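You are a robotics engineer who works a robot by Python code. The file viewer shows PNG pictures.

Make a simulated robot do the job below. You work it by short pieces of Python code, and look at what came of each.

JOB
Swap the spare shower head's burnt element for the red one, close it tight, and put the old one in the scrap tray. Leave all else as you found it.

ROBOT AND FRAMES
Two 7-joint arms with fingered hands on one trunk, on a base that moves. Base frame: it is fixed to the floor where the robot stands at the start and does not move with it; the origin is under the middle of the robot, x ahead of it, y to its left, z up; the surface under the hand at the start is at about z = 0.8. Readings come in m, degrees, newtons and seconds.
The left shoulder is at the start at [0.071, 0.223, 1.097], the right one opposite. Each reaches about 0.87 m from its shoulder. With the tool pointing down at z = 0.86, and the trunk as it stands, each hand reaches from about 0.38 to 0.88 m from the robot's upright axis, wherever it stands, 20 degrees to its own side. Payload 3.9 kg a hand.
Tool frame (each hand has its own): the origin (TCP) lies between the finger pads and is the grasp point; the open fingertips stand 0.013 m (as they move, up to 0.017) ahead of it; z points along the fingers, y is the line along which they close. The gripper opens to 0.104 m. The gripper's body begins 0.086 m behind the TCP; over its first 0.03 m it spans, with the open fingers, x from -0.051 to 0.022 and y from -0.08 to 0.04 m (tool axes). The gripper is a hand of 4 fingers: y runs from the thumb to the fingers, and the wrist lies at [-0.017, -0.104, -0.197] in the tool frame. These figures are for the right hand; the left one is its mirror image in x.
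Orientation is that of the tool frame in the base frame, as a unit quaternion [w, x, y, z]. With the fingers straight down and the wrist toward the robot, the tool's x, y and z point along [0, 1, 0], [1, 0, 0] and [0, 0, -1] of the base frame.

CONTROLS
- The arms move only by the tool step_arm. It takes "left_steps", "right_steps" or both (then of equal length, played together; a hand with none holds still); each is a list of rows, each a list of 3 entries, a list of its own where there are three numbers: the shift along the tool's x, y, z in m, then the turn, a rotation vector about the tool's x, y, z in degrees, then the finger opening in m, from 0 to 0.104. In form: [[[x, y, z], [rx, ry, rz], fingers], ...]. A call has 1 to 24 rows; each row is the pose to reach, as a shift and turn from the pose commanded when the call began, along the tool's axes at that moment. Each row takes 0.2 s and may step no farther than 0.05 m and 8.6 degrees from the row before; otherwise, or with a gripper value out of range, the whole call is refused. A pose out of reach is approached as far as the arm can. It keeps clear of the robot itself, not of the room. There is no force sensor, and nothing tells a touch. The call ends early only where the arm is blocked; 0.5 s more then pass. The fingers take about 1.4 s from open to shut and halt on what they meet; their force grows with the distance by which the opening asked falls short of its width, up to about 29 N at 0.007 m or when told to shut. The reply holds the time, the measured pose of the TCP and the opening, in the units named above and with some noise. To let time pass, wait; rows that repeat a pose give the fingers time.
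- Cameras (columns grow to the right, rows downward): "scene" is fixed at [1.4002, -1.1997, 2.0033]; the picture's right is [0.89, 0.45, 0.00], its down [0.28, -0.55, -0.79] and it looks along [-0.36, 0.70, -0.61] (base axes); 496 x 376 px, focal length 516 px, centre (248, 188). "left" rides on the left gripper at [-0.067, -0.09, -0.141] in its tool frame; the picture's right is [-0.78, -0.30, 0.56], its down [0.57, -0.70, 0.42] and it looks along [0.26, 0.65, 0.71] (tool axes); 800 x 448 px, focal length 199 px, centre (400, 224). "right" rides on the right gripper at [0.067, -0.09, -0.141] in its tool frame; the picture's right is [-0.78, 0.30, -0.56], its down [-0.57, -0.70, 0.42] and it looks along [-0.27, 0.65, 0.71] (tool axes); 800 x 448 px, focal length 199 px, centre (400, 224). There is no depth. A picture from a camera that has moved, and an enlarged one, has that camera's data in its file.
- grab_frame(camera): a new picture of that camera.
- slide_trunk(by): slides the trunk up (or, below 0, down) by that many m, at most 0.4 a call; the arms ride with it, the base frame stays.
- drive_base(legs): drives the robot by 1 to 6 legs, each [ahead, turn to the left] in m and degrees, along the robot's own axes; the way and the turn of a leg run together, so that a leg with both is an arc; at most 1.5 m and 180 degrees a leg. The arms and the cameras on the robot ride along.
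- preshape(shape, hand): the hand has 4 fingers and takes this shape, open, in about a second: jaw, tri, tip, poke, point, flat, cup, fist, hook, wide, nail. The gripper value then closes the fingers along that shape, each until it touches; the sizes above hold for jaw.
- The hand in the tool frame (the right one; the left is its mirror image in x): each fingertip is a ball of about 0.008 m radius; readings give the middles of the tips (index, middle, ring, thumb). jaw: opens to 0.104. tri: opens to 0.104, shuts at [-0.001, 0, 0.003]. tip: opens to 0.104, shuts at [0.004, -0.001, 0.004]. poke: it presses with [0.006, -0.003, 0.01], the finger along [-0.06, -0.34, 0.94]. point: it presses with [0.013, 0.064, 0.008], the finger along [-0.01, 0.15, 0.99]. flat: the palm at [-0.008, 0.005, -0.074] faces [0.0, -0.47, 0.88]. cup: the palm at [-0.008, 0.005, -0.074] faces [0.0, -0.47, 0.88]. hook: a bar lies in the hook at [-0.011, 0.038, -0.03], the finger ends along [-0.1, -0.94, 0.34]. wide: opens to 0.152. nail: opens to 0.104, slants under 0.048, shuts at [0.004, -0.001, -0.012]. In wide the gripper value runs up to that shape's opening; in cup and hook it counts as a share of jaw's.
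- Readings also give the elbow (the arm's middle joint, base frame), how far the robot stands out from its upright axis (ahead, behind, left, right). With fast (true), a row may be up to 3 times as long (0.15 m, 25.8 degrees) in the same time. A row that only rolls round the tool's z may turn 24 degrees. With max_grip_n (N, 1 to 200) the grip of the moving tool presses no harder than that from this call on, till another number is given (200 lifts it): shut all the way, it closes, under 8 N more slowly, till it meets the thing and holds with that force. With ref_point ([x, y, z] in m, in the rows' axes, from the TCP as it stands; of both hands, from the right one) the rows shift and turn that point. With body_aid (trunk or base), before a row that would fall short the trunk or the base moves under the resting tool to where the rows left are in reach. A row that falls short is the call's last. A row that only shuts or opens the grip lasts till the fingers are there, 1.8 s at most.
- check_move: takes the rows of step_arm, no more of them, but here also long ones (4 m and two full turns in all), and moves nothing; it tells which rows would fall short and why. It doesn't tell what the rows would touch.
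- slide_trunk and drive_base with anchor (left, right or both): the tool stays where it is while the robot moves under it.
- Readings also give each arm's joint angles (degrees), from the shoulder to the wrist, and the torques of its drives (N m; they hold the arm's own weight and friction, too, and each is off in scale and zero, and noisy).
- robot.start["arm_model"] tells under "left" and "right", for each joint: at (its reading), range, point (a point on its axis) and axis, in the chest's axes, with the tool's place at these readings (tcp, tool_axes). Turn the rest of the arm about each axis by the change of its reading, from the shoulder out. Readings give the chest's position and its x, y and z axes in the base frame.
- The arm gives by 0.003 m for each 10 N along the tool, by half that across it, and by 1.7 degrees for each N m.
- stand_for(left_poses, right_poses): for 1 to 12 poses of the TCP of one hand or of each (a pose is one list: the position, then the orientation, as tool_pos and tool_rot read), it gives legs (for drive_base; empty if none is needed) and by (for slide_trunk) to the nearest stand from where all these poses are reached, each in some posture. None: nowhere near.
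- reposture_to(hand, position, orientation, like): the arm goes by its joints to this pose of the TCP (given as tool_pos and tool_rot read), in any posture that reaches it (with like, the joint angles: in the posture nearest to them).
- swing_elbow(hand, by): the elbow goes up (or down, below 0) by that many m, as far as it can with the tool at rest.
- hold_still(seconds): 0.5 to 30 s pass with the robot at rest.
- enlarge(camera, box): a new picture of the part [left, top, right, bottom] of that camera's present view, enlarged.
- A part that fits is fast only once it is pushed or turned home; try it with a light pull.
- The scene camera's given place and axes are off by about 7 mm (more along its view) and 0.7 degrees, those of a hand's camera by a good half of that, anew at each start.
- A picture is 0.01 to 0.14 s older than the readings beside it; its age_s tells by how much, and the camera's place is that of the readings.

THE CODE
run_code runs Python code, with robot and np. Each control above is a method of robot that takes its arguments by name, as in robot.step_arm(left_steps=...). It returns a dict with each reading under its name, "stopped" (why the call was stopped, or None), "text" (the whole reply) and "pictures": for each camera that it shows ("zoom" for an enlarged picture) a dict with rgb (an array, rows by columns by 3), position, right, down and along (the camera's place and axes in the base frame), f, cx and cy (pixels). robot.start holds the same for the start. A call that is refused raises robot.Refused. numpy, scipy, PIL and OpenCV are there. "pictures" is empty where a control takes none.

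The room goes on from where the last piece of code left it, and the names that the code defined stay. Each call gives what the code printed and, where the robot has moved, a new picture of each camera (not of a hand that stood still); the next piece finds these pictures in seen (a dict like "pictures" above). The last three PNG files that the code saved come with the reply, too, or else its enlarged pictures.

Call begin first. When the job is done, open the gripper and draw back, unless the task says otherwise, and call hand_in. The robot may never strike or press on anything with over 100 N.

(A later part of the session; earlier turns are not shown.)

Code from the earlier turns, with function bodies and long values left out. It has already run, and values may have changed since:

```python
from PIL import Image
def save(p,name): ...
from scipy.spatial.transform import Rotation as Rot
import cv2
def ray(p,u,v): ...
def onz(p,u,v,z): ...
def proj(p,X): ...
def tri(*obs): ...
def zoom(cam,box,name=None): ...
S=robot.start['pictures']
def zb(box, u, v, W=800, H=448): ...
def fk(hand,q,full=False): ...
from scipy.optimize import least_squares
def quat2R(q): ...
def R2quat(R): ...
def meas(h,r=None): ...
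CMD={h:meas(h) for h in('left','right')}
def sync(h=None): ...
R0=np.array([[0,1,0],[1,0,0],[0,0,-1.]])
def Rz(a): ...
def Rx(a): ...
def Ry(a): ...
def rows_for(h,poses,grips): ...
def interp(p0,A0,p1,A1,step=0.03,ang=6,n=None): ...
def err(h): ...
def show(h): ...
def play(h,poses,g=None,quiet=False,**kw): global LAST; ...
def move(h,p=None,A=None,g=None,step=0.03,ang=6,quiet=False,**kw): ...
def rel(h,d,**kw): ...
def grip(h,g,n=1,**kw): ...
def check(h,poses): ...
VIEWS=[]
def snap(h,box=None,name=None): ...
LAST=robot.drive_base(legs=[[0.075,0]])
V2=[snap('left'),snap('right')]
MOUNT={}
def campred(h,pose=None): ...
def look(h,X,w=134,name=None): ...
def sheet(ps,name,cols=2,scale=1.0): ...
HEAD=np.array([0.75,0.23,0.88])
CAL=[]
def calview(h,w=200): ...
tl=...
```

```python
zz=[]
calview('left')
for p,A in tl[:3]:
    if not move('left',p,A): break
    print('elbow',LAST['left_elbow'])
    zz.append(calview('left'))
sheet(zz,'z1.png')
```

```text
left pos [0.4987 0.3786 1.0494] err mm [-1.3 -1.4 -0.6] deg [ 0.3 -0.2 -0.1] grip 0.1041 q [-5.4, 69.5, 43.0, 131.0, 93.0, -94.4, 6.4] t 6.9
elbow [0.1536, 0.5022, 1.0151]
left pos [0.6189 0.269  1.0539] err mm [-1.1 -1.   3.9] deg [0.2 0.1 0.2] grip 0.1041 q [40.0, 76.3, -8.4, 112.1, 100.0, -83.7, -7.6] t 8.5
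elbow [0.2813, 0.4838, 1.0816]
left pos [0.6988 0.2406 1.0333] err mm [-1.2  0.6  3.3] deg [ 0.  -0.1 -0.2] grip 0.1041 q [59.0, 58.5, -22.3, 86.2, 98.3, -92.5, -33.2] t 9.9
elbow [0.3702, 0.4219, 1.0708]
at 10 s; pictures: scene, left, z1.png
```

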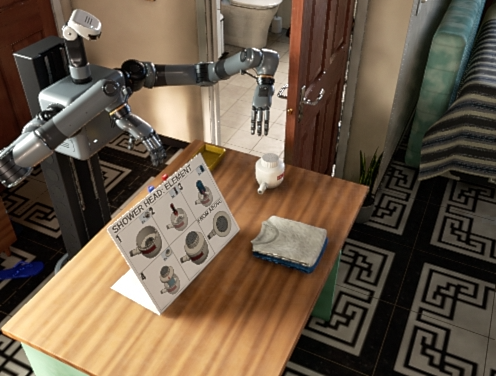

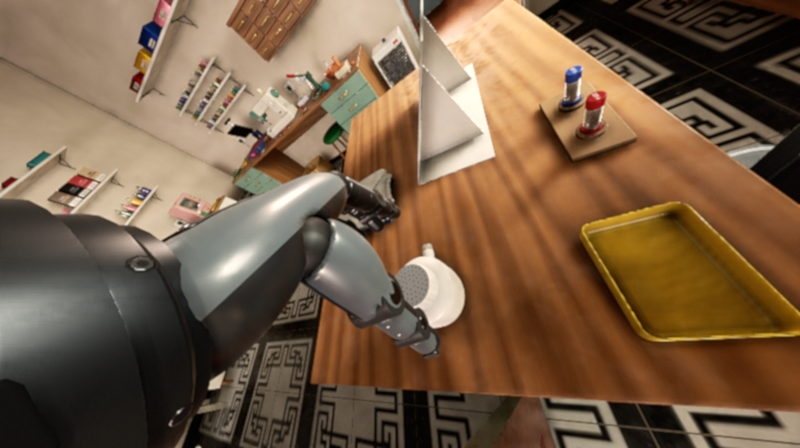

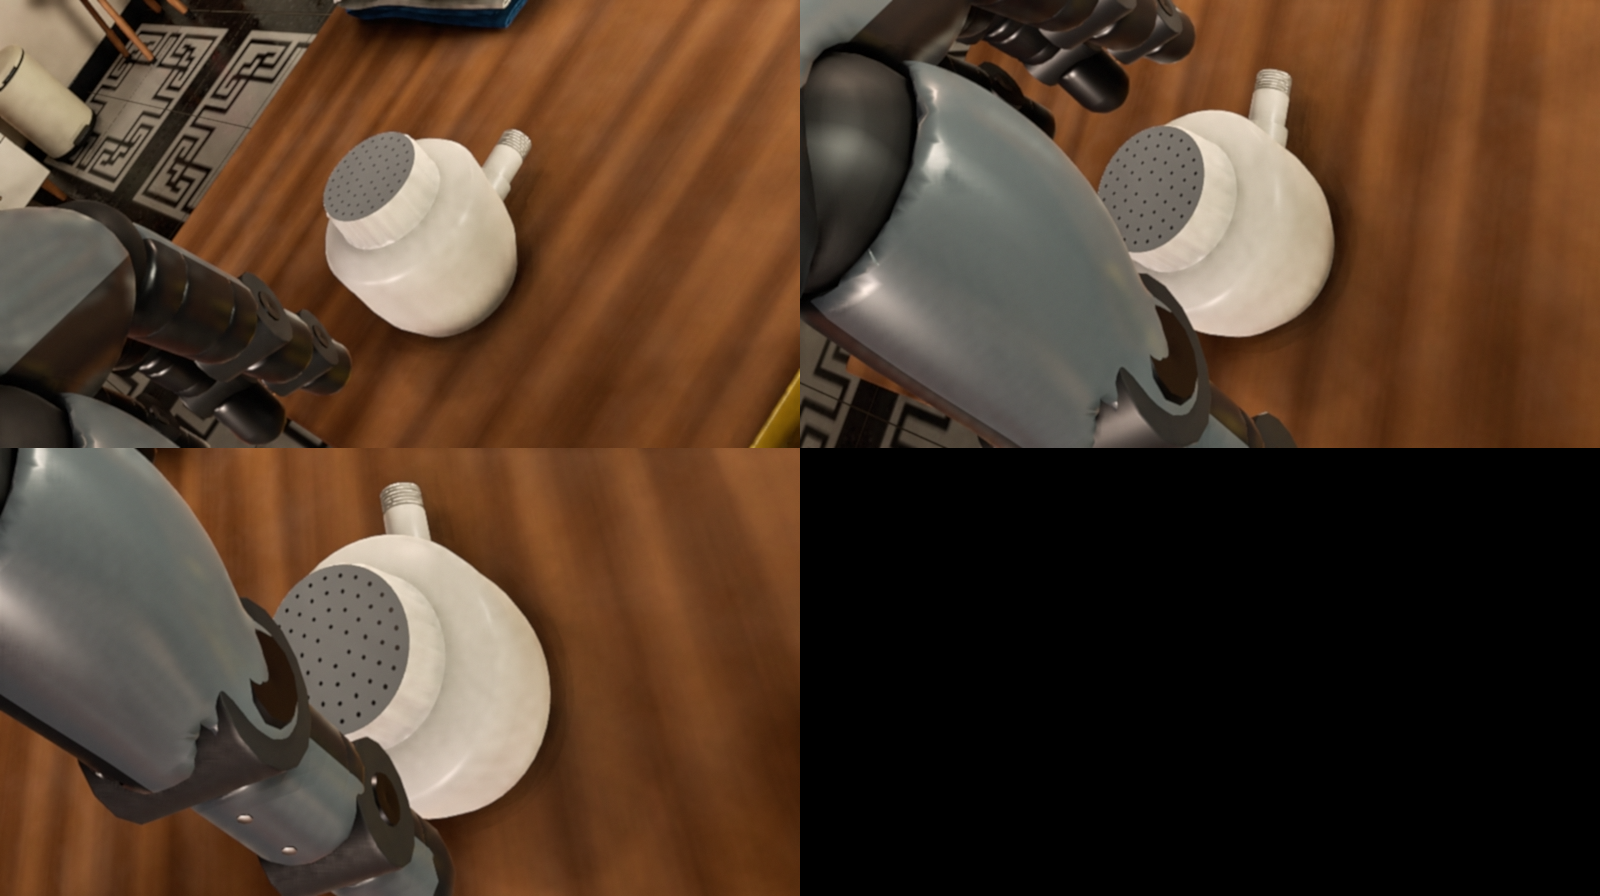

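```python
zz=[]
for p,A in [([0.68,0.27,1.03],Rz(-20)@R0),([0.66,0.22,1.04],Rz(20)@R0),([0.63,0.30,0.97],Ry(-30)@Rz(-20)@R0),([0.60,0.30,1.02],Rx(20)@Rz(-30)@R0)]:
    if not move('left',p,A): break
    print('elbow',LAST['left_elbow'],LAST['chest position'])
    zz.append(calview('left'))
sheet(zz,'z1.png')
for c in CAL:
    v=c['full'];t,C=MOUNT[c['h']];W=np.stack([v['right'],v['down'],v['along']],1);A=W@C.T;p=v['position']-A@t
    print(((p-v['cmd'][0])*1000).round(1),((v['tool'][0]-v['cmd'][0])*1000).round(1),Rot.from_matrix(A@v['cmd'][1].T).as_rotvec(degrees=True).round(2),Rot.from_matrix(v['tool'][1]@v['cmd'][1].T).as_rotvec(degrees=True).round(2))
```

```text
left pos [0.6782 0.269  1.0322] err mm [-1.8 -1.   2.2] deg [-0.  -0.2 -0. ] grip 0.1041 q [45.2, 72.7, -21.1, 112.0, 75.8, -79.2, 23.0] t 12.2
elbow [0.3048, 0.473, 1.0785] [0.0763, 0.0012, 1.1008]
left pos [0.6569 0.2198 1.0428] err mm [-3.1 -0.2  2.8] deg [ 0.  -0.2  0.5] grip 0.1041 q [56.9, 65.3, -34.5, 120.7, 55.3, -103.1, 73.5] t 14.1
elbow [0.35, 0.4434, 1.0824] [0.0763, 0.0011, 1.1008]
left pos [0.6277 0.2989 0.9718] err mm [-2.3 -1.1  1.8] deg [ 0.2 -0.4 -0.1] grip 0.1041 q [-17.1, 84.7, 7.5, 134.9, 32.2, -32.5, 43.5] t 16.4
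elbow [0.1393, 0.5126, 1.0734] [0.0761, 0.0002, 1.0968]
left pos [0.5968 0.2995 1.021 ] err mm [-3.2 -0.5  1. ] deg [ 0.1 -0.1  0.1] grip 0.1041 q [-16.4, 127.9, 26.5, 124.2, 100.5, -51.9, 14.6] t 18.3
elbow [0.2014, 0.4461, 1.2762] [0.0763, 0.0006, 1.0967]
[0.2 0.1 0.5] [0. 0. 0.] [-0.01 -0.13 -0.  ] [0. 0. 0.]
[ 0.  -1.9  0.6] [-1.3 -1.4 -0.6] [ 0.21 -0.12 -0.13] [ 0.28 -0.23 -0.07]
[ 0.2 -0.4  2.4] [-1.1 -1.   3.9] [0.34 0.15 0.1 ] [0.22 0.08 0.24]
[-1.  -1.   2.8] [-1.2  0.6  3.3] [ 0.17  0.08 -0.21] [ 0.02 -0.11 -0.19]
[-1.1 -1.   1.9] [-1.8 -1.   2.2] [-0.1  -0.09  0.01] [-0.03 -0.16 -0.04]
[-2.7  0.5  2.4] [-3.1 -0.2  2.8] [ 0.01 -0.14  0.24] [ 0.03 -0.16  0.52]
[-2.2 -1.   2.2] [-2.3 -1.1  1.8] [ 0.4  -0.29 -0.21] [ 0.25 -0.44 -0.11]
[-2.9 -1.   0.6] [-3.2 -0.5  1. ] [0.08 0.07 0.16] [ 0.14 -0.1   0.09]
at 18 s; pictures: scene, left, z1.png
```

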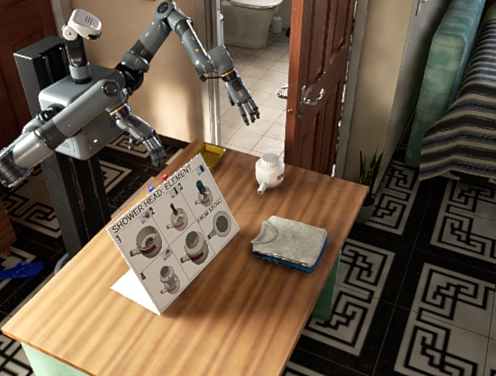

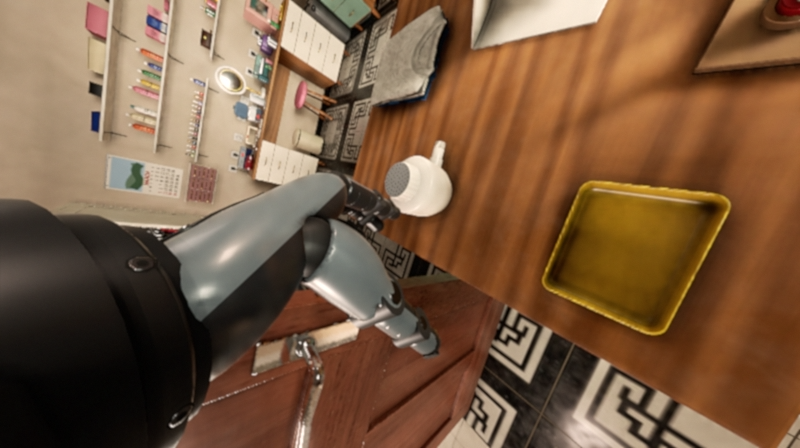

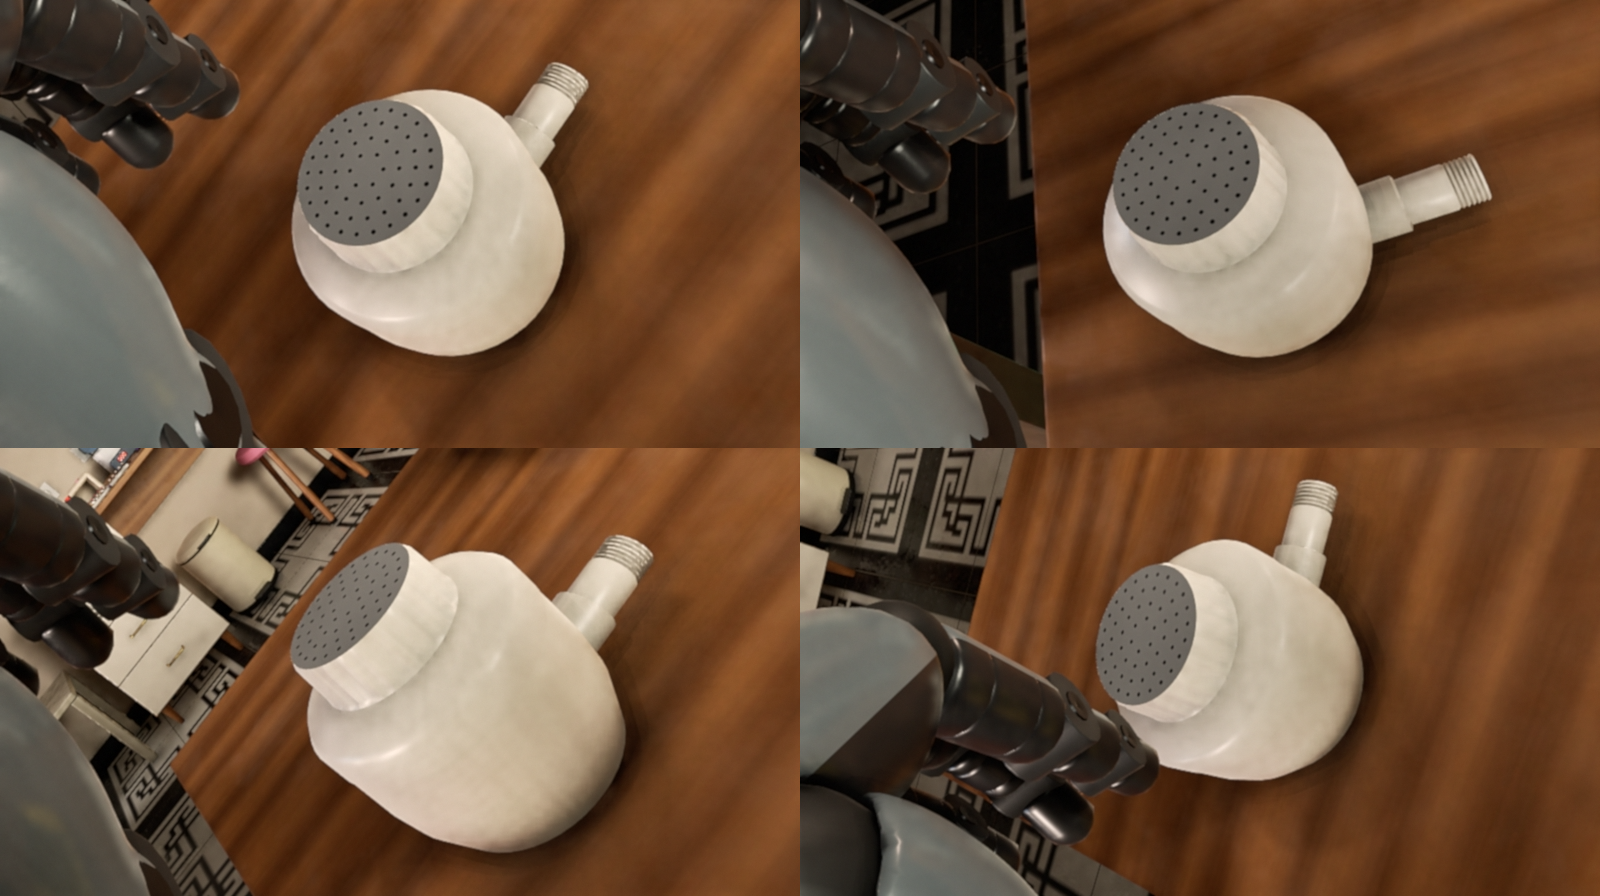

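```python
sync('left')
move('left',[0.50,0.42,1.06],Rz(-10)@R0)
sync('right')
calview('right')
tr=[([0.50,0.02,1.08],Rz(20)@R0),([0.60,0.10,1.06],Rz(45)@R0),([0.68,0.16,1.04],Rz(65)@R0),([0.66,0.18,1.04],Rz(20)@R0)]
print(check('right',[(np.array(p),A) for p,A in tr]))
zz=[]
for p,A in tr[:2]:
    if not move('right',p,A): break
    print('elbow',LAST['right_elbow'],LAST['chest position'])
    zz.append(calview('right'))
sheet(zz,'z1.png')
```

```text
left pos [0.5005 0.4203 1.0615] err mm [0.5 0.3 1.5] deg [-0.2  0.   0. ] grip 0.1041 q [-15.1, 74.7, 50.0, 128.6, 89.6, -90.7, 15.7] t 20.0
right hand would fall short: row 3, 4 (row 3: joint 7 at its end (1 is at the shoulder); short by 0.06 m and 12.0 degrees; another posture of the arm reaches the last pose; with body_aid the robot looks for a place from which the rows are in reach)
right fingertips at the last pose, as now bent (base frame): [[0.71, 0.213, 1.037], [0.719, 0.192, 1.036], [0.727, 0.169, 1.04], [0.603, 0.161, 1.039]]
right pos [0.4965 0.0211 1.0817] err mm [-3.5  1.1  1.7] deg [-0.2  0.1 -0.3] grip 0.1039 q [87.1, 50.8, -43.9, 115.4, -103.5, 96.8, -120.6] t 21.8
elbow [0.4182, -0.3513, 1.1641] [0.0781, -0.0002, 1.0958]
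right pos [0.5975 0.1018 1.0604] err mm [-2.5  1.8  0.4] deg [-0.4  0.  -0.2] grip 0.1039 q [85.8, 36.8, -49.1, 88.1, -103.2, 79.3, -157.9] t 23.3
elbow [0.4454, -0.2927, 1.1329] [0.0768, -0.0004, 1.096]
at 23 s; pictures: scene, right, left, z1.png
```

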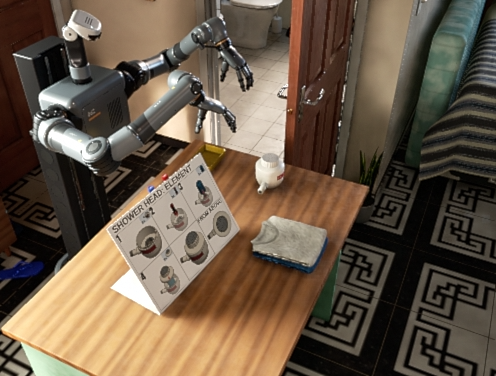

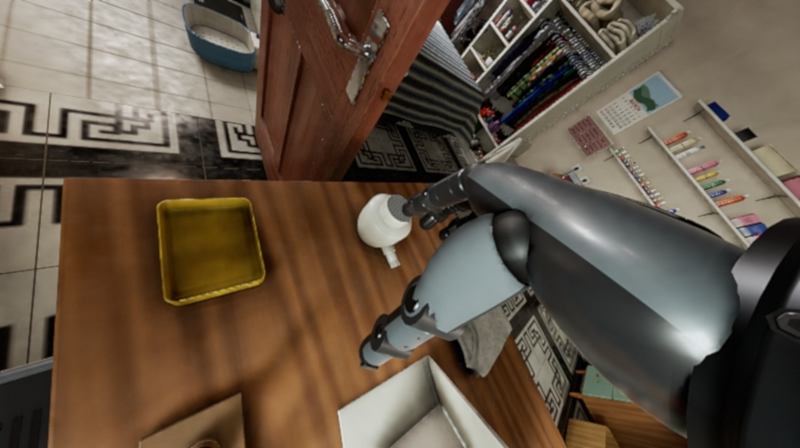

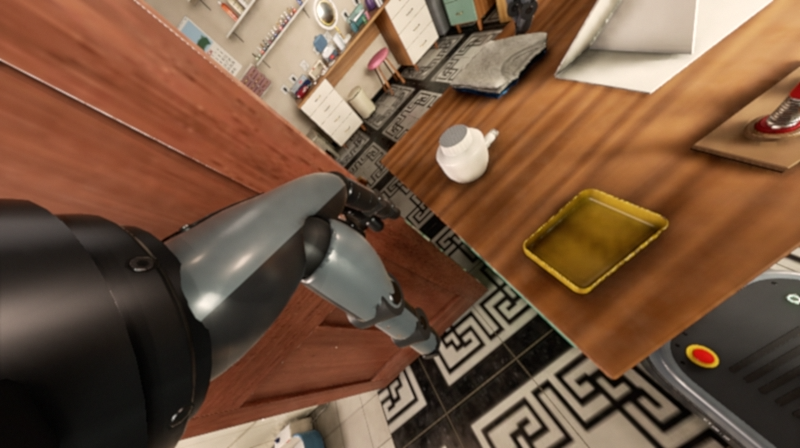

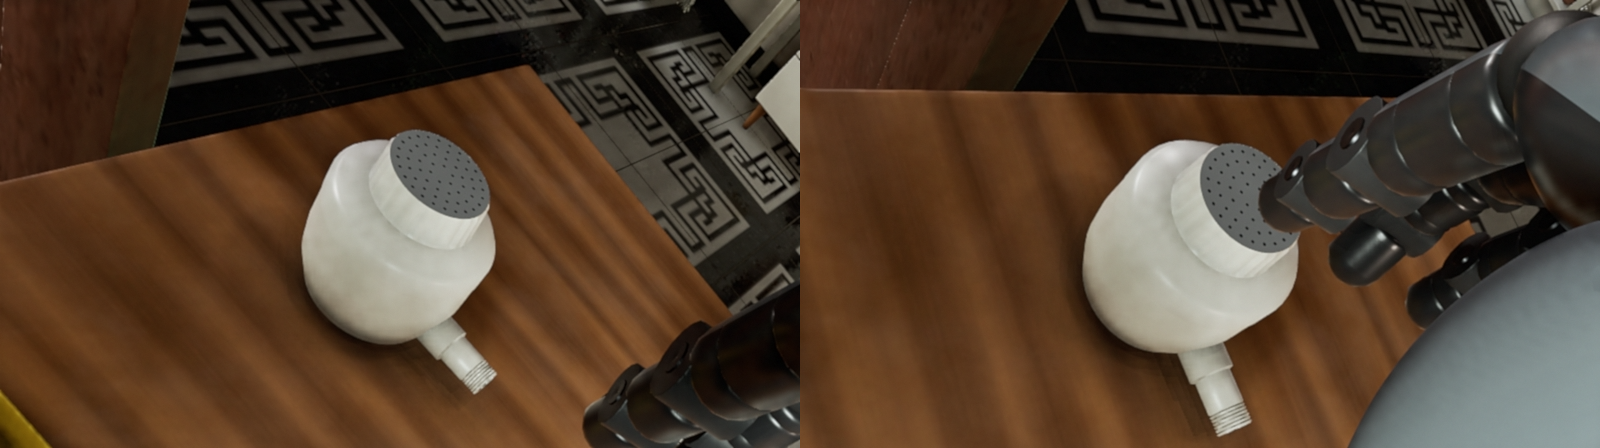

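```python
tr=[([0.67,0.16,1.04],Rz(15)@R0),([0.66,0.12,1.0],Ry(-15)@Rx(25)@Rz(10)@R0),([0.66,0.14,0.95],Rx(50)@R0)]
print(check('right',[(np.array(p),A) for p,A in tr]))
zz=[]
for p,A in tr[:2]:
    if not move('right',p,A): break
    print('elbow',LAST['right_elbow'],LAST['chest position'])
    zz.append(calview('right'))
sheet(zz,'z1.png')
```

```text
every row is in reach
right fingertips at the last pose, as now bent (base frame): [[0.718, 0.151, 0.958], [0.719, 0.137, 0.939], [0.719, 0.119, 0.923], [0.599, 0.142, 0.95]]
right pos [0.6691 0.1616 1.0402] err mm [-0.9  1.6  0.2] deg [ 0.   0.3 -0. ] grip 0.1039 q [97.0, 20.6, -57.8, 65.0, -117.0, 82.3, -132.5] t 25.1
elbow [0.4509, -0.196, 1.1621] [0.077, -0.0007, 1.0961]
right pos [0.6592 0.1207 1.    ] err mm [-0.8  0.7  0. ] deg [-0.  -0.4  0.1] grip 0.1039 q [74.5, 40.5, -54.5, 101.6, -136.9, 60.9, -106.5] t 26.6
elbow [0.4354, -0.3255, 1.0897] [0.0763, -0.0012, 1.1021]
at 27 s; pictures: scene, right, z1.png
```

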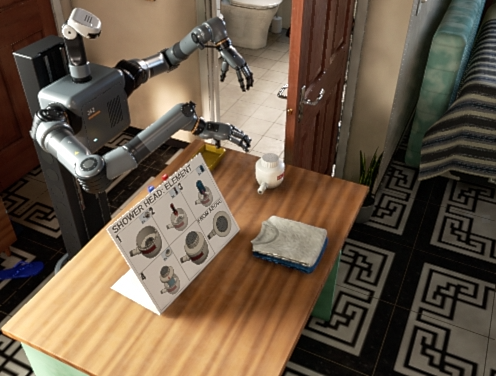

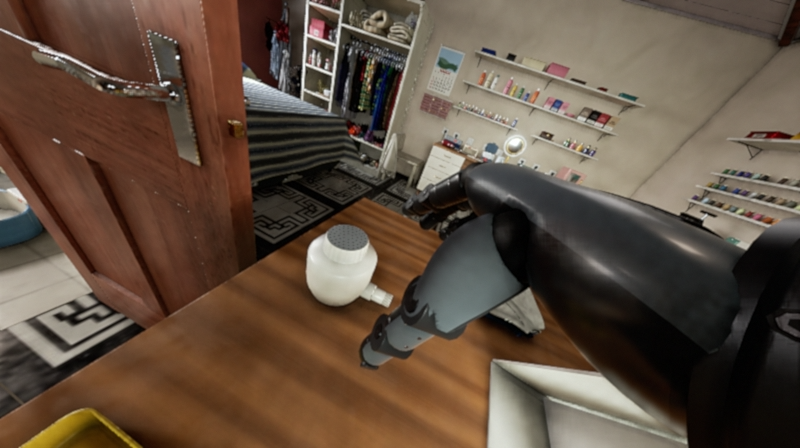

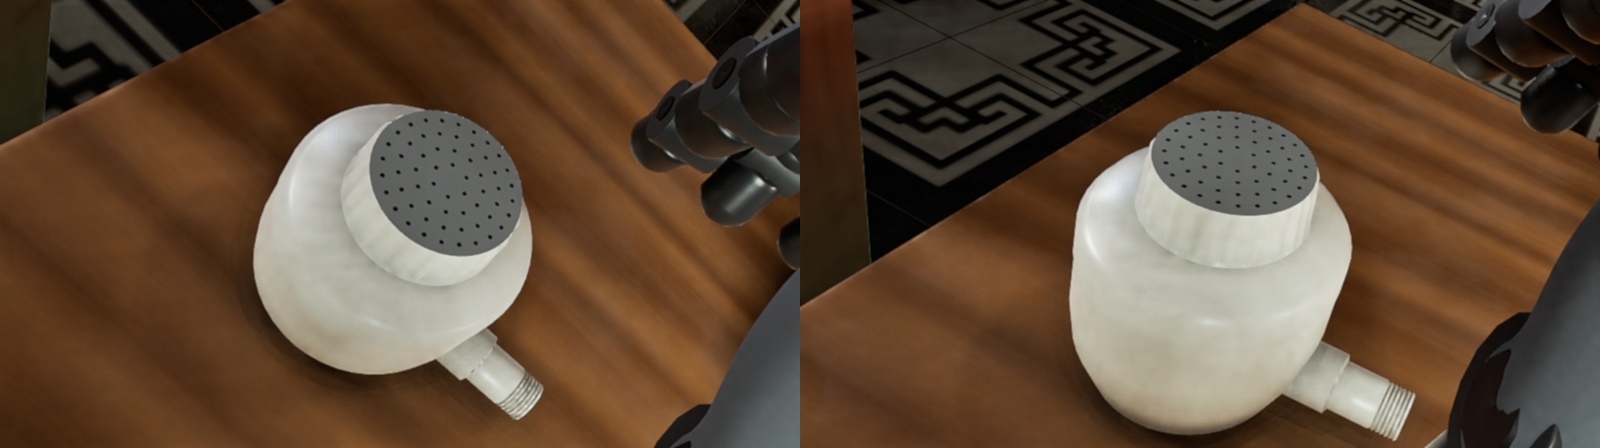

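```python
import pickle
from scipy import ndimage as ndi
def dots(p,Xc,rad=0.03):
    g=cv2.cvtColor(np.asarray(p['rgb']).astype(np.uint8),cv2.COLOR_RGB2GRAY).astype(float)
    bg=cv2.medianBlur(g.astype(np.uint8),11).astype(float)
    d=ndi.gaussian_filter((bg-g)/(bg+5),0.8)
    rgb=cv2.medianBlur(np.asarray(p['rgb']).astype(np.uint8),11).astype(float)
    sat=(rgb.max(2)-rgb.min(2))/(rgb.max(2)+1)
    mx=(d==ndi.maximum_filter(d,7))&(d>0.13)&(sat<0.17)&(bg>70)&(bg<150)
    out=[]
    for v,u in zip(*np.nonzero(mx)):
        if not(4<u<g.shape[1]-5 and 4<v<g.shape[0]-5): continue
        w=np.clip(d[v-3:v+4,u-3:u+4]-0.3*d[v,u],0,None);yy,xx=np.mgrid[-3:4,-3:4]
        uu=u+(w*xx).sum()/w.sum()+0.5;vv=v+(w*yy).sum()/w.sum()+0.5
        X=onz(p,uu,vv,Xc[2])
        if np.linalg.norm(X[:2]-Xc[:2])<rad: out.append((uu,vv,X[0],X[1]))
    return np.array(out)
import matplotlib;matplotlib.use('Agg');import matplotlib.pyplot as plt
fig,ax=plt.subplots(3,5,figsize=(16,10))
for c,a in zip(CAL,ax.flat):
    c['dots']=dots(c['zoom'],np.array([0.752,0.23,0.924]),0.045)
    d=c['dots']
    if len(d): a.plot(d[:,2],d[:,3],'.')
    a.set_xlim(0.71,0.79);a.set_ylim(0.19,0.27);a.set_aspect(1);a.set_title(c['h']+str(len(d)));a.grid()
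plt.tight_layout();plt.savefig('z1.png',dpi=90);plt.close()
```

```text
Traceback (most recent call last):
  File "code18", line 19, in <module>
    import matplotlib;matplotlib.use('Agg');import matplotlib.pyplot as plt
    ^^^^^^^^^^^^^^^^^
ModuleNotFoundError: No module named 'matplotlib'
at 27 s; pictures: none, as the robot has not moved
```

```python
def rect(p,cx,cy,z,half=0.04,n=320):
    # top view: up = +x, left = +y
    xs=cx+half-(np.arange(n)+0.5)*2*half/n;ys=cy+half-(np.arange(n)+0.5)*2*half/n
    X=np.stack(list(np.meshgrid(xs,ys,indexing='ij'))+[np.full((n,n),z)],-1)
    uv=proj(p,X).astype(np.float32)-0.5
    return cv2.remap(np.asarray(p['rgb']).astype(np.uint8),uv[...,0],uv[...,1],cv2.INTER_CUBIC)
ims=[]
for c in CAL:
    c['dots']=dots(c['zoom'],np.array([0.752,0.23,0.924]),0.045)
    im=rect(c['zoom'],0.75,0.23,0.924)
    for d in c['dots']: cv2.circle(im,(int((0.27-d[3])*4000),int((0.79-d[2])*4000)),6,(255,0,0),1)
    cv2.putText(im,c['h']+str(len(c['dots'])),(5,20),0,0.6,(0,255,0),1);cv2.drawMarker(im,(160,160),(0,255,0))
    ims.append(im)
sheet(ims,'z1.png',cols=5)
```

```text
at 27 s; pictures: z1.png
```

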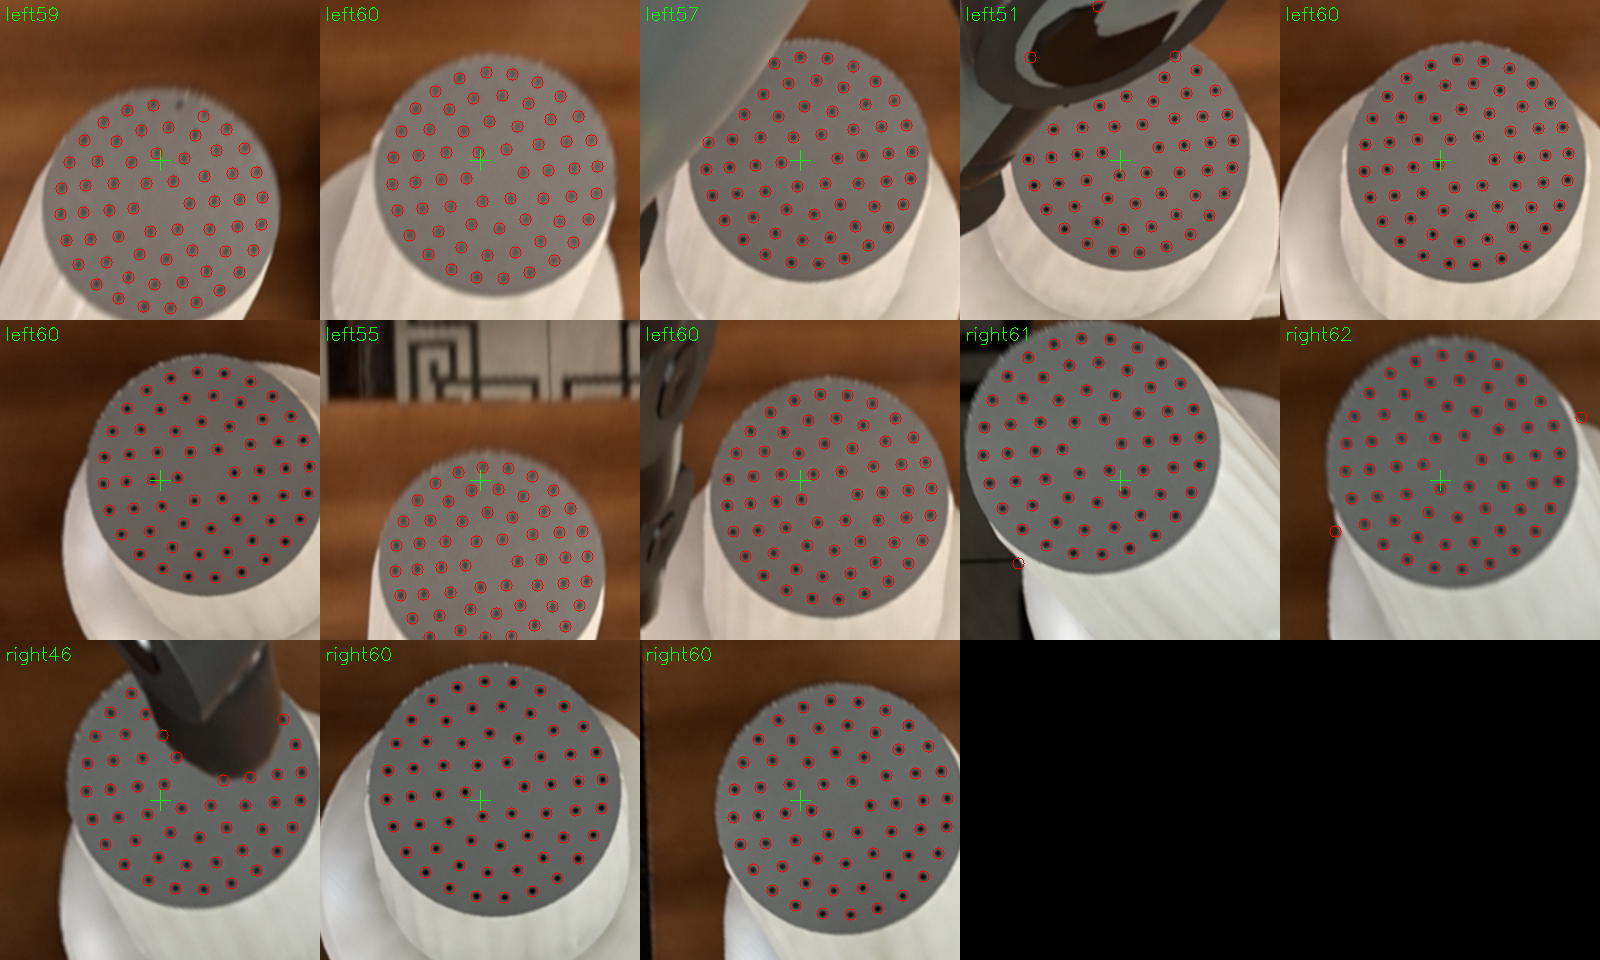

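```python
from scipy.spatial import cKDTree
from scipy.sparse import lil_matrix
RING=np.concatenate([[k]*(6*(k+1)) for k in range(4)]);RANG=np.concatenate([np.arange(6*(k+1))*2*np.pi/(6*(k+1)) for k in range(4)])
RR=np.array([0.0071,0.0133,0.0196,0.0259])
def dotmodel(c,a,rr=None):
    rr=RR if rr is None else rr
    return np.stack([c[0]+rr[RING]*np.cos(RANG+a),c[1]+rr[RING]*np.sin(RANG+a)],1)
def matchdots(d,angs=np.radians(np.arange(0,60,2))):
    P=d[:,2:4];best=None;c0=np.median(P,0)
    for a in angs:
        M=dotmodel([0,0],a);T=cKDTree(M)
        for dx in np.arange(-0.012,0.0121,0.001):
            for dy in np.arange(-0.012,0.0121,0.001):
                s=np.minimum(T.query(P-c0-[dx,dy])[0],0.002).sum()
                if best is None or s<best[0]: best=(s,a,c0+[dx,dy])
    _,a,c=best;M=dotmodel(c,a)
    for it in range(4):
        dist,idx=cKDTree(M).query(P);ok=dist<(0.0022 if it<2 else 0.0008)
        M0=dotmodel([0,0],a);Aff=np.linalg.lstsq(np.c_[M0[idx[ok]],np.ones(ok.sum())],P[ok],rcond=None)[0]
        M=np.c_[M0,np.ones(60)]@Aff
    da=np.arctan2(Aff[0,1]-Aff[1,0],Aff[0,0]+Aff[1,1])
    return idx[ok],d[ok,:2],a+da,Aff[2],np.sqrt(np.linalg.det(Aff[:2]))
for c in CAL:
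    c['di'],c['duv'],a,cc,s=matchdots(c['dots'],np.radians(np.arange(20,80,3)))
    print(c['h'],len(c['di']),np.degrees(a).round(1),cc,s.round(3))
# SIFT
def handmask(h):
    m=np.full((448,800),255,np.uint8)
    poly=np.array([[0,190],[170,220],[320,160],[410,195],[405,235],[375,240],[450,340],[440,368],[340,330],[300,300],[220,385],[180,448],[0,448]])
    if h=='right': poly=poly*[-1,1]+[800,0];poly[:,1]-=0;cv2.fillPoly(m,[np.array([[470,155],[600,180],[800,215],[800,448],[660,448],[530,300]])],0)
    cv2.fillPoly(m,[poly.astype(np.int32)],0);return m
sift=cv2.SIFT_create(contrastThreshold=0.02,enable_precise_upscale=True)
for c in CAL:
    g=cv2.cvtColor(np.asarray(c['full']['rgb']).astype(np.uint8),cv2.COLOR_RGB2GRAY)
    kp,de=sift.detectAndCompute(g,handmask(c['h']));c['kp']=np.array([k.pt for k in kp])+0.5;c['de']=de;c['ks']=np.array([k.size for k in kp])
bf=cv2.BFMatcher();PAIRS=[]
for i in range(len(CAL)):
    for j in range(i):
        a,b=CAL[i],CAL[j]
        for m,n in bf.knnMatch(a['de'],b['de'],k=2):
            if m.distance<0.7*n.distance and a['ks'][m.queryIdx]<10:
                u,v=a['kp'][m.queryIdx],b['kp'][m.trainIdx]
                o1,d1=ray(a['full'],*u);o2,d2=ray(b['full'],*v);nn=np.cross(o2-o1,d1);nn/=np.linalg.norm(nn)
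                if abs(nn@d2)<0.03: PAIRS.append((i,j,*u,*v))
PAIRS=np.array(PAIRS);print(len(PAIRS))
```

```text
left 59 34.8 [0.7384 0.2296] 0.988
left 60 34.9 [0.7461 0.2263] 1.003
left 57 34.9 [0.7499 0.2276] 1.006
left 49 35.1 [0.7525 0.2273] 1.002
left 60 35.2 [0.7494 0.2234] 0.999
left 60 34.9 [0.7512 0.2185] 1.003
left 55 34.8 [0.7291 0.2271] 0.941
left 60 35.0 [0.7457 0.2226] 0.998
right 60 35.2 [0.7584 0.237 ] 1.057
right 60 35.0 [0.7544 0.2269] 1.045
right 46 35.1 [0.7545 0.2215] 1.051
right 60 35.2 [0.7526 0.2263] 1.053
right 60 35.2 [0.748  0.2198] 1.043
4178
at 27 s; pictures: none, as the robot has not moved
```

```python
def camW(v): 
    W=np.stack([v['right'],v['down'],v['along']],1);u,s,vt=np.linalg.svd(W);return u@vt
def corrected(v,he,dv=None):
    W=camW(v);pos=np.array(v['position'])+W@he[:3];W=W@Rot.from_rotvec(he[3:6]).as_matrix()
    if dv is not None: pos=pos+dv[:3];W=Rot.from_rotvec(dv[3:]).as_matrix()@W
    o=dict(v);o.update(position=pos,right=W[:,0],down=W[:,1],along=W[:,2]);return o
print('zoom vs full axes',CAL[4]['zoom']['along'],CAL[4]['full']['along'],CAL[4]['zoom']['cx'],CAL[4]['zoom']['f'])
N=len(CAL);pi_=PAIRS[:,0].astype(int);pj_=PAIRS[:,1].astype(int)
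def resid(x,sp=0.0007,sr=0.0015,parts=False):
    he={'left':x[0:6],'right':x[6:12]};c=x[12:15];a=x[15];rr=x[16:20];dv=x[20:].reshape(N,6)
    M=np.c_[dotmodel(c,a,rr),np.full(60,c[2])];r1=[];Ws=[];Os=[]
    for k,cv in enumerate(CAL):
        z=corrected(cv['zoom'],he[cv['h']],dv[k]);r1.append(((proj(z,M[cv['di']])-cv['duv'])/0.5).ravel())
        f=corrected(cv['full'],he[cv['h']],dv[k]);Ws.append(np.stack([f['right'],f['down'],f['along']],1));Os.append(f['position'])
    Ws=np.array(Ws);Os=np.array(Os)
    x1=np.c_[(PAIRS[:,2]-400)/198.9,(PAIRS[:,3]-224)/198.9,np.ones(len(PAIRS))];x2=np.c_[(PAIRS[:,4]-400)/198.9,(PAIRS[:,5]-224)/198.9,np.ones(len(PAIRS))]
    d1=np.einsum('nij,nj->ni',Ws[pi_],x1);d2=np.einsum('nij,nj->ni',Ws[pj_],x2);b=Os[pj_]-Os[pi_]
    n2=np.cross(b,d1);n1=np.cross(d2,b);e=(n2*d2).sum(1)
    l2=np.einsum('nij,ni->nj',Ws[pj_],n2);l1=np.einsum('nij,ni->nj',Ws[pi_],n1)
    e=e/np.sqrt((l1[:,:2]**2).sum(1)+(l2[:,:2]**2).sum(1))*198.9
    r2=np.sign(e)*np.sqrt(np.log1p((e/0.5)**2))
    r3=np.concatenate([(dv[:,:3]/sp).ravel(),(dv[:,3:]/sr).ravel(),x[0:3]/0.004,x[3:6]/0.007,x[6:9]/0.004,x[9:12]/0.007])
    if parts: return np.concatenate(r1),e,dv
    return np.concatenate(r1+[r2,r3])
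x0=np.r_[np.zeros(12),0.75,0.225,0.925,np.radians(35),RR,np.zeros(6*N)]
sol=least_squares(resid,x0,x_scale=0.001,max_nfev=60)
x=sol.x;r1,e,dv=resid(x,parts=True)
cov=np.linalg.inv(sol.jac.T@sol.jac);sd=np.sqrt(np.diag(cov))
print('left',x[:3]*1000,np.degrees(x[3:6]),'sd',sd[:3]*1000);print('right',x[6:9]*1000,np.degrees(x[9:12]),'sd',sd[6:9]*1000)
print('face',x[12:15],sd[12:15],np.degrees(x[15]),x[16:20]);print('dots rms',r1.std()*0.5,'epi med',np.median(abs(e)))
print(np.c_[dv[:,:3]*1000,np.degrees(dv[:,3:])].round(2))
```

```text
zoom vs full axes [ 0.7023  0.0269 -0.7114] [ 0.7023  0.0269 -0.7114] 236.0 795.7
left [-1.0066 -0.7858  4.9125] [ 0.0275  0.0957 -0.2108] sd [0.6996 0.6273 0.7947]
right [-2.9111  1.502  17.6611] [-0.1542  0.1467 -0.1032] sd [0.7227 0.6962 0.857 ]
face [0.7585 0.2228 0.9147] [0.0006 0.0006 0.001 ] 35.18364929347714 [0.0072 0.0138 0.0204 0.0264]
dots rms 0.08883775289032954 epi med 0.18592597050648751
[[-0.55 -0.7  -0.03  0.01  0.06  0.02]
 [-0.47  0.   -0.32  0.03 -0.01  0.  ]
 [ 0.52 -1.06  0.6  -0.03  0.16  0.06]
 [-0.32  0.67  0.06  0.03 -0.06  0.  ]
 [-0.06  0.35 -0.21  0.06 -0.06 -0.12]
 [ 0.11 -0.26 -0.54 -0.02 -0.02  0.08]
 [ 0.15 -0.01  0.6  -0.08 -0.1  -0.02]
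 [ 0.95  0.75  0.19  0.02  0.01 -0.06]
 [-0.58 -0.51 -0.38 -0.07 -0.02 -0.01]
 [-0.44  0.52  1.19 -0.06 -0.04  0.01]
 [ 0.05  0.98 -0.54  0.04  0.    0.02]
 [ 0.63 -1.01 -0.58  0.02  0.04 -0.01]
 [ 0.    0.29 -0.03  0.06  0.05  0.02]]
at 27 s; pictures: none, as the robot has not moved
```

```python
HE={'left':x[0:6].copy(),'right':x[6:12].copy()};RR=x[16:20].copy();FACE=x[12:15].copy()
DV=dv.copy()
MOUNT={'left':(np.array([-0.0675,-0.0900,-0.1403]),MOUNT['left'][1]),'right':(np.array([0.0670,-0.0900,-0.1403]),MOUNT['right'][1])}
# re-estimate nominal mounts from all views
for h in('left','right'):
    Ts=[];Rs=[]
    for c in CAL:
        if c['h']!=h: continue
        v=c['full'];p,A=v['tool'];Ts.append(A.T@(v['position']-p));Rs.append(A.T@camW(v))
    print(h,np.mean(Ts,0),np.std(Ts,0),Rot.from_matrix(np.array(Rs)).mean().as_matrix().T)
    MOUNT[h]=(MOUNT[h][0],Rot.from_matrix(np.array(Rs)).mean().as_matrix())
def toolfromcam(v):
    t,C=MOUNT[v['cam']];A=camW(v)@C.T;return np.array(v['position'])-A@t,A
_snap0=snap
def snap(h,box=None,name=None):
    p=_snap0(h,box,name)
    if h=='scene': return p
    p['ctool']=toolfromcam(p)
    return corrected(p,HE[h])
CZ=[corrected(c['zoom'],HE[c['h']],DV[k]) for k,c in enumerate(CAL)]
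CF=[corrected(c['full'],HE[c['h']],DV[k]) for k,c in enumerate(CAL)]
def circ(c,r,z,n=90):
    a=np.linspace(0,2*np.pi,n);return np.c_[c[0]+r*np.cos(a),c[1]+r*np.sin(a),np.full(n,z)]
def draw(p,curves,pts=(),col=(0,255,0),im=None):
    im=np.ascontiguousarray(np.asarray(p['rgb']).astype(np.uint8)).copy() if im is None else im
    for C in curves:
        uv=proj(p,C)-0.5;cv2.polylines(im,[(uv*16).astype(np.int32)],False,col,1,cv2.LINE_AA,4)
    for X in pts:
        uv=proj(p,X);cv2.drawMarker(im,(int(uv[0]),int(uv[1])),col,cv2.MARKER_CROSS,10,1)
    return im
# side elevation: resample onto the vertical plane through the axis, facing the camera
def elev(p,c,z0=0.78,z1=0.93,half=0.075,res=0.00025):
    d=np.array(c[:2])-p['position'][:2];d/=np.linalg.norm(d);s=np.array([d[1],-d[0]])
    ss=np.arange(-half,half,res)+res/2;zs_=np.arange(z1,z0,-res)-res/2
    X=np.zeros((len(zs_),len(ss),3));X[...,:2]=np.array(c[:2])+ss[None,:,None]*s;X[...,2]=zs_[:,None]
    uv=proj(p,X).astype(np.float32)-0.5
    im=cv2.remap(np.asarray(p['rgb']).astype(np.uint8),uv[...,0],uv[...,1],cv2.INTER_CUBIC)
    for z in np.arange(np.ceil(z0*100)/100,z1,0.01):
        y=int((z1-z)/res);cv2.line(im,(0,y),(12,y),(0,255,0));cv2.putText(im,'%.2f'%z,(14,y+4),0,0.35,(0,255,0))
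    for r_ in np.arange(-0.07,0.071,0.01):
        u=int((r_+half)/res);cv2.line(im,(u,0),(u,10),(0,255,0))
    return im
# silhouette carving for r(z)
def mask_white(p):
    rgb=np.asarray(p['rgb']).astype(float);sat=(rgb.max(2)-rgb.min(2))/(rgb.max(2)+1)
    return ndi.binary_fill_holes(sat<0.42)
zs_=np.arange(0.79,0.92,0.002);out=[]
for k in (0,1,4,5,6,8,9,11,12):
    m=mask_white(CZ[k]);row=[]
    for z in zs_:
        best=0
        for r_ in np.arange(0.01,0.06,0.0003):
            uv=proj(CZ[k],circ(FACE,r_,z)).astype(int);uv=np.clip(uv,0,[799,447])
            if m[uv[:,1],uv[:,0]].all(): best=r_
            else: break
        row.append(best)
    out.append(row)
out=np.array(out)
for z,o in zip(zs_,out.T): print('%.3f'%z,(o*1000).round(1))
```

```text
left [-0.0674 -0.0899 -0.1401] [0.0005 0.0007 0.0007] [[-0.7759 -0.2961  0.557 ]
 [ 0.5726 -0.7011  0.4249]
 [ 0.2647  0.6487  0.7136]]
right [ 0.0665 -0.0892 -0.1409] [0.0013 0.001  0.0011] [[-0.776   0.2963 -0.5569]
 [-0.5726 -0.7012  0.4248]
 [-0.2646  0.6485  0.7138]]
0.790 [22.  29.8 37.3 37.6 27.7 28.  30.4 37.3 33.4]
0.792 [24.4 31.6 37.9 38.5 29.5 30.4 32.2 38.2 34.9]
0.794 [27.7 33.1 38.8 39.1 31.6 32.2 34.  39.1 36.1]
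0.796 [30.7 34.9 39.4 40.  34.  34.3 35.8 39.7 37.6]
0.798 [33.7 36.7 40.3 40.6 35.8 36.4 37.3 40.6 38.8]
0.800 [36.4 38.5 41.2 41.5 37.9 37.9 39.4 41.2 40.3]
0.802 [39.4 40.3 41.8 42.4 40.  39.4 40.3 42.1 41.5]
0.804 [41.8 41.8 42.7 43.  42.1 40.3 42.1 42.7 42.7]
0.806 [43.6 43.3 43.3 43.9 43.3 41.8 43.6 43.6 43.9]
0.808 [44.2 44.5 44.2 44.5 44.2 43.  44.5 44.2 44.5]
0.810 [45.1 45.4 45.1 45.4 44.8 44.8 45.1 45.1 45.4]
0.812 [45.7 46.3 46.  46.  45.7 45.7 46.3 46.  46. ]
0.814 [46.9 47.2 46.6 46.9 46.6 46.9 46.9 46.6 46.9]
0.816 [47.5 47.5 47.2 47.5 47.2 47.5 47.8 47.5 47.5]
0.818 [48.1 48.4 48.1 48.4 48.1 48.4 48.7 48.1 48.4]
0.820 [49.  49.3 48.7 49.  49.  49.  49.3 49.  49. ]
0.822 [49.9 50.2 49.6 49.6 49.6 49.9 50.2 49.6 50.2]
0.824 [50.5 50.8 50.5 50.5 50.5 50.8 50.8 50.5 50.8]
0.826 [51.1 51.4 51.1 51.1 51.1 51.1 51.4 51.1 51.4]
0.828 [51.4 51.4 51.4 51.4 51.4 51.4 51.7 51.4 51.7]
0.830 [51.7 51.7 51.7 52.  51.7 51.7 52.  51.7 51.7]
0.832 [52.  52.  52.  52.  52.3 52.  52.  52.  52. ]
0.834 [52.3 52.3 52.  52.3 52.6 52.3 52.6 52.3 52.3]
0.836 [52.6 52.6 52.3 52.6 52.9 52.3 52.6 52.3 52.6]
0.838 [52.9 52.9 52.6 52.9 53.2 52.6 52.9 52.6 52.6]
0.840 [52.9 53.2 52.9 52.9 53.5 52.9 53.2 52.9 52.9]
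0.842 [53.5 53.2 53.2 53.2 53.2 53.2 53.5 52.9 53.2]
0.844 [53.2 53.8 53.2 53.2 53.5 52.9 53.5 53.2 52.9]
0.846 [53.2 53.5 53.2 53.2 53.5 52.9 53.5 53.2 53.2]
0.848 [53.2 53.5 53.2 53.2 53.5 53.2 53.2 53.2 53.2]
0.850 [53.5 53.8 53.5 53.2 53.5 53.2 53.2 53.2 53.2]
0.852 [53.2 53.5 53.5 52.9 53.5 53.2 53.2 53.2 53.2]
0.854 [53.2 53.5 53.2 52.9 53.2 53.2 53.2 53.2 53.2]
0.856 [53.2 53.8 53.2 53.2 53.5 53.2 53.2 53.2 53.2]
0.858 [53.5 53.8 53.5 53.2 53.2 53.2 53.5 53.2 53.2]
0.860 [53.2 53.8 53.5 53.5 53.2 53.2 53.2 53.2 52.9]
0.862 [53.2 53.8 53.5 53.5 52.9 53.2 53.5 53.5 53.5]
0.864 [53.2 53.8 53.5 53.5 53.2 53.2 53.5 53.5 53.2]
0.866 [53.5 53.8 53.8 53.2 53.5 53.5 53.8 53.5 53.8]
0.868 [53.8 54.1 53.8 53.5 53.5 53.5 53.8 53.5 53.5]
0.870 [53.8 53.8 53.8 53.8 53.8 53.5 53.8 53.8 53.8]
0.872 [53.8 53.8 53.8 53.8 53.8 53.8 53.8 53.8 53.8]
0.874 [53.8 53.8 53.8 53.8 53.8 53.5 54.1 53.8 53.8]
0.876 [53.8 53.8 53.8 53.5 53.8 53.5 53.8 53.8 53.8]
0.878 [53.5 53.8 53.8 53.5 53.8 53.8 53.8 53.8 53.5]
0.880 [53.5 53.8 53.5 53.5 53.5 53.5 53.8 53.5 53.8]
0.882 [52.3 52.6 52.3 52.3 52.3 52.6 52.9 52.3 52.6]
0.884 [51.1 51.4 50.5 51.1 51.1 51.1 51.1 50.8 50.8]
0.886 [49.  49.9 49.6 49.9 49.  49.3 49.6 49.6 49.3]
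0.888 [45.7 47.5 47.8 48.1 46.3 47.2 47.5 48.1 47.8]
0.890 [43.  45.4 46.6 46.9 43.6 45.1 46.  46.6 46. ]
0.892 [40.3 43.9 45.1 45.4 41.2 43.  43.9 45.4 43.9]
0.894 [37.6 41.8 44.2 44.2 38.8 41.5 42.4 43.9 42.7]
0.896 [36.4 40.  42.4 42.7 36.4 39.7 40.9 42.7 40.9]
0.898 [34.6 38.5 41.2 41.5 35.2 38.5 39.1 41.2 39.1]
0.900 [33.7 37.9 39.7 40.  34.  37.  37.6 40.3 38.2]
0.902 [33.1 36.4 38.5 38.8 33.1 35.8 36.4 38.5 37. ]
0.904 [33.1 34.9 37.3 37.6 33.1 34.3 35.5 37.6 35.8]
0.906 [33.1 34.3 35.8 36.1 33.1 33.4 34.6 36.1 34.6]
0.908 [32.8 33.4 34.9 34.9 32.8 33.1 33.7 34.9 33.7]
0.910 [32.8 32.8 33.7 34.  32.5 32.5 33.1 33.7 33.1]
0.912 [32.2 31.9 32.2 32.5 32.2 32.2 32.2 32.5 32.2]
0.914 [31.  31.3 31.  31.3 31.  31.3 31.3 31.3 31.3]
0.916 [26.2 28.3 29.5 29.8 26.5 28.6 28.9 29.5 28.9]
0.918 [21.1 25.3 27.7 28.  21.4 25.6 25.6 27.7 25.9]
at 27 s; pictures: none, as the robot has not moved
```

```python
def gray(im): return cv2.cvtColor(im,cv2.COLOR_RGB2GRAY).astype(float)
def hp(g): return ndi.gaussian_filter(g,2)-ndi.gaussian_filter(g,12)
for (i,j) in [(3,5),(2,7),(4,10),(3,11),(7,10)]:
    sc=[]
    zz_=np.arange(0.79,0.812,0.001)
    for z in zz_:
        a=hp(gray(rect(CF[i],0.62,0.15,z,0.06,120)));b=hp(gray(rect(CF[j],0.62,0.15,z,0.06,120)))
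        sc.append(np.corrcoef(a.ravel(),b.ravel())[0,1])
    print(i,j,zz_[np.argmax(sc)].round(3),np.max(sc).round(2))
PE=tri((CZ[10],1232-800,428),(CZ[9],483,383),(CZ[11],524,403),(CZ[12],1409-800,416),(CZ[5],1482-800,175));print(PE)
pe=PE[0];u=np.r_[pe[:2]-FACE[:2],0];Lp=np.linalg.norm(u);u/=Lp;print(u,Lp)
def pipecirc(s,r_,z,u):
    a=np.linspace(0,2*np.pi,40);w=np.array([-u[1],u[0],0])
    return np.r_[FACE[:2],z]+u*s+r_*(np.cos(a)[:,None]*w+np.sin(a)[:,None]*np.array([0,0,1.]))
cur=[pipecirc(Lp,0.0105,pe[2],u),pipecirc(0.071,0.0128,pe[2],u),circ(FACE,0.033,0.892),circ(FACE,0.0538,0.866),circ(FACE,0.04,0.80)]
sheet([draw(CZ[k],cur) for k in (5,6,11,12)],'z1.png')
look('right',[0.74,0.19,0.86],90,'z2.png')
```

```text
3 5 0.8 0.99
2 7 0.802 0.99
4 10 0.799 0.98
3 11 0.801 0.99
7 10 0.798 0.98
(array([0.7676, 0.1248, 0.824 ]), array([0.001 , 0.0011, 0.0016, 0.0025, 0.0012]))
[ 0.0927 -0.9957  0.    ] 0.09846997000697873
at 27 s; pictures: z1.png, z2.png
```

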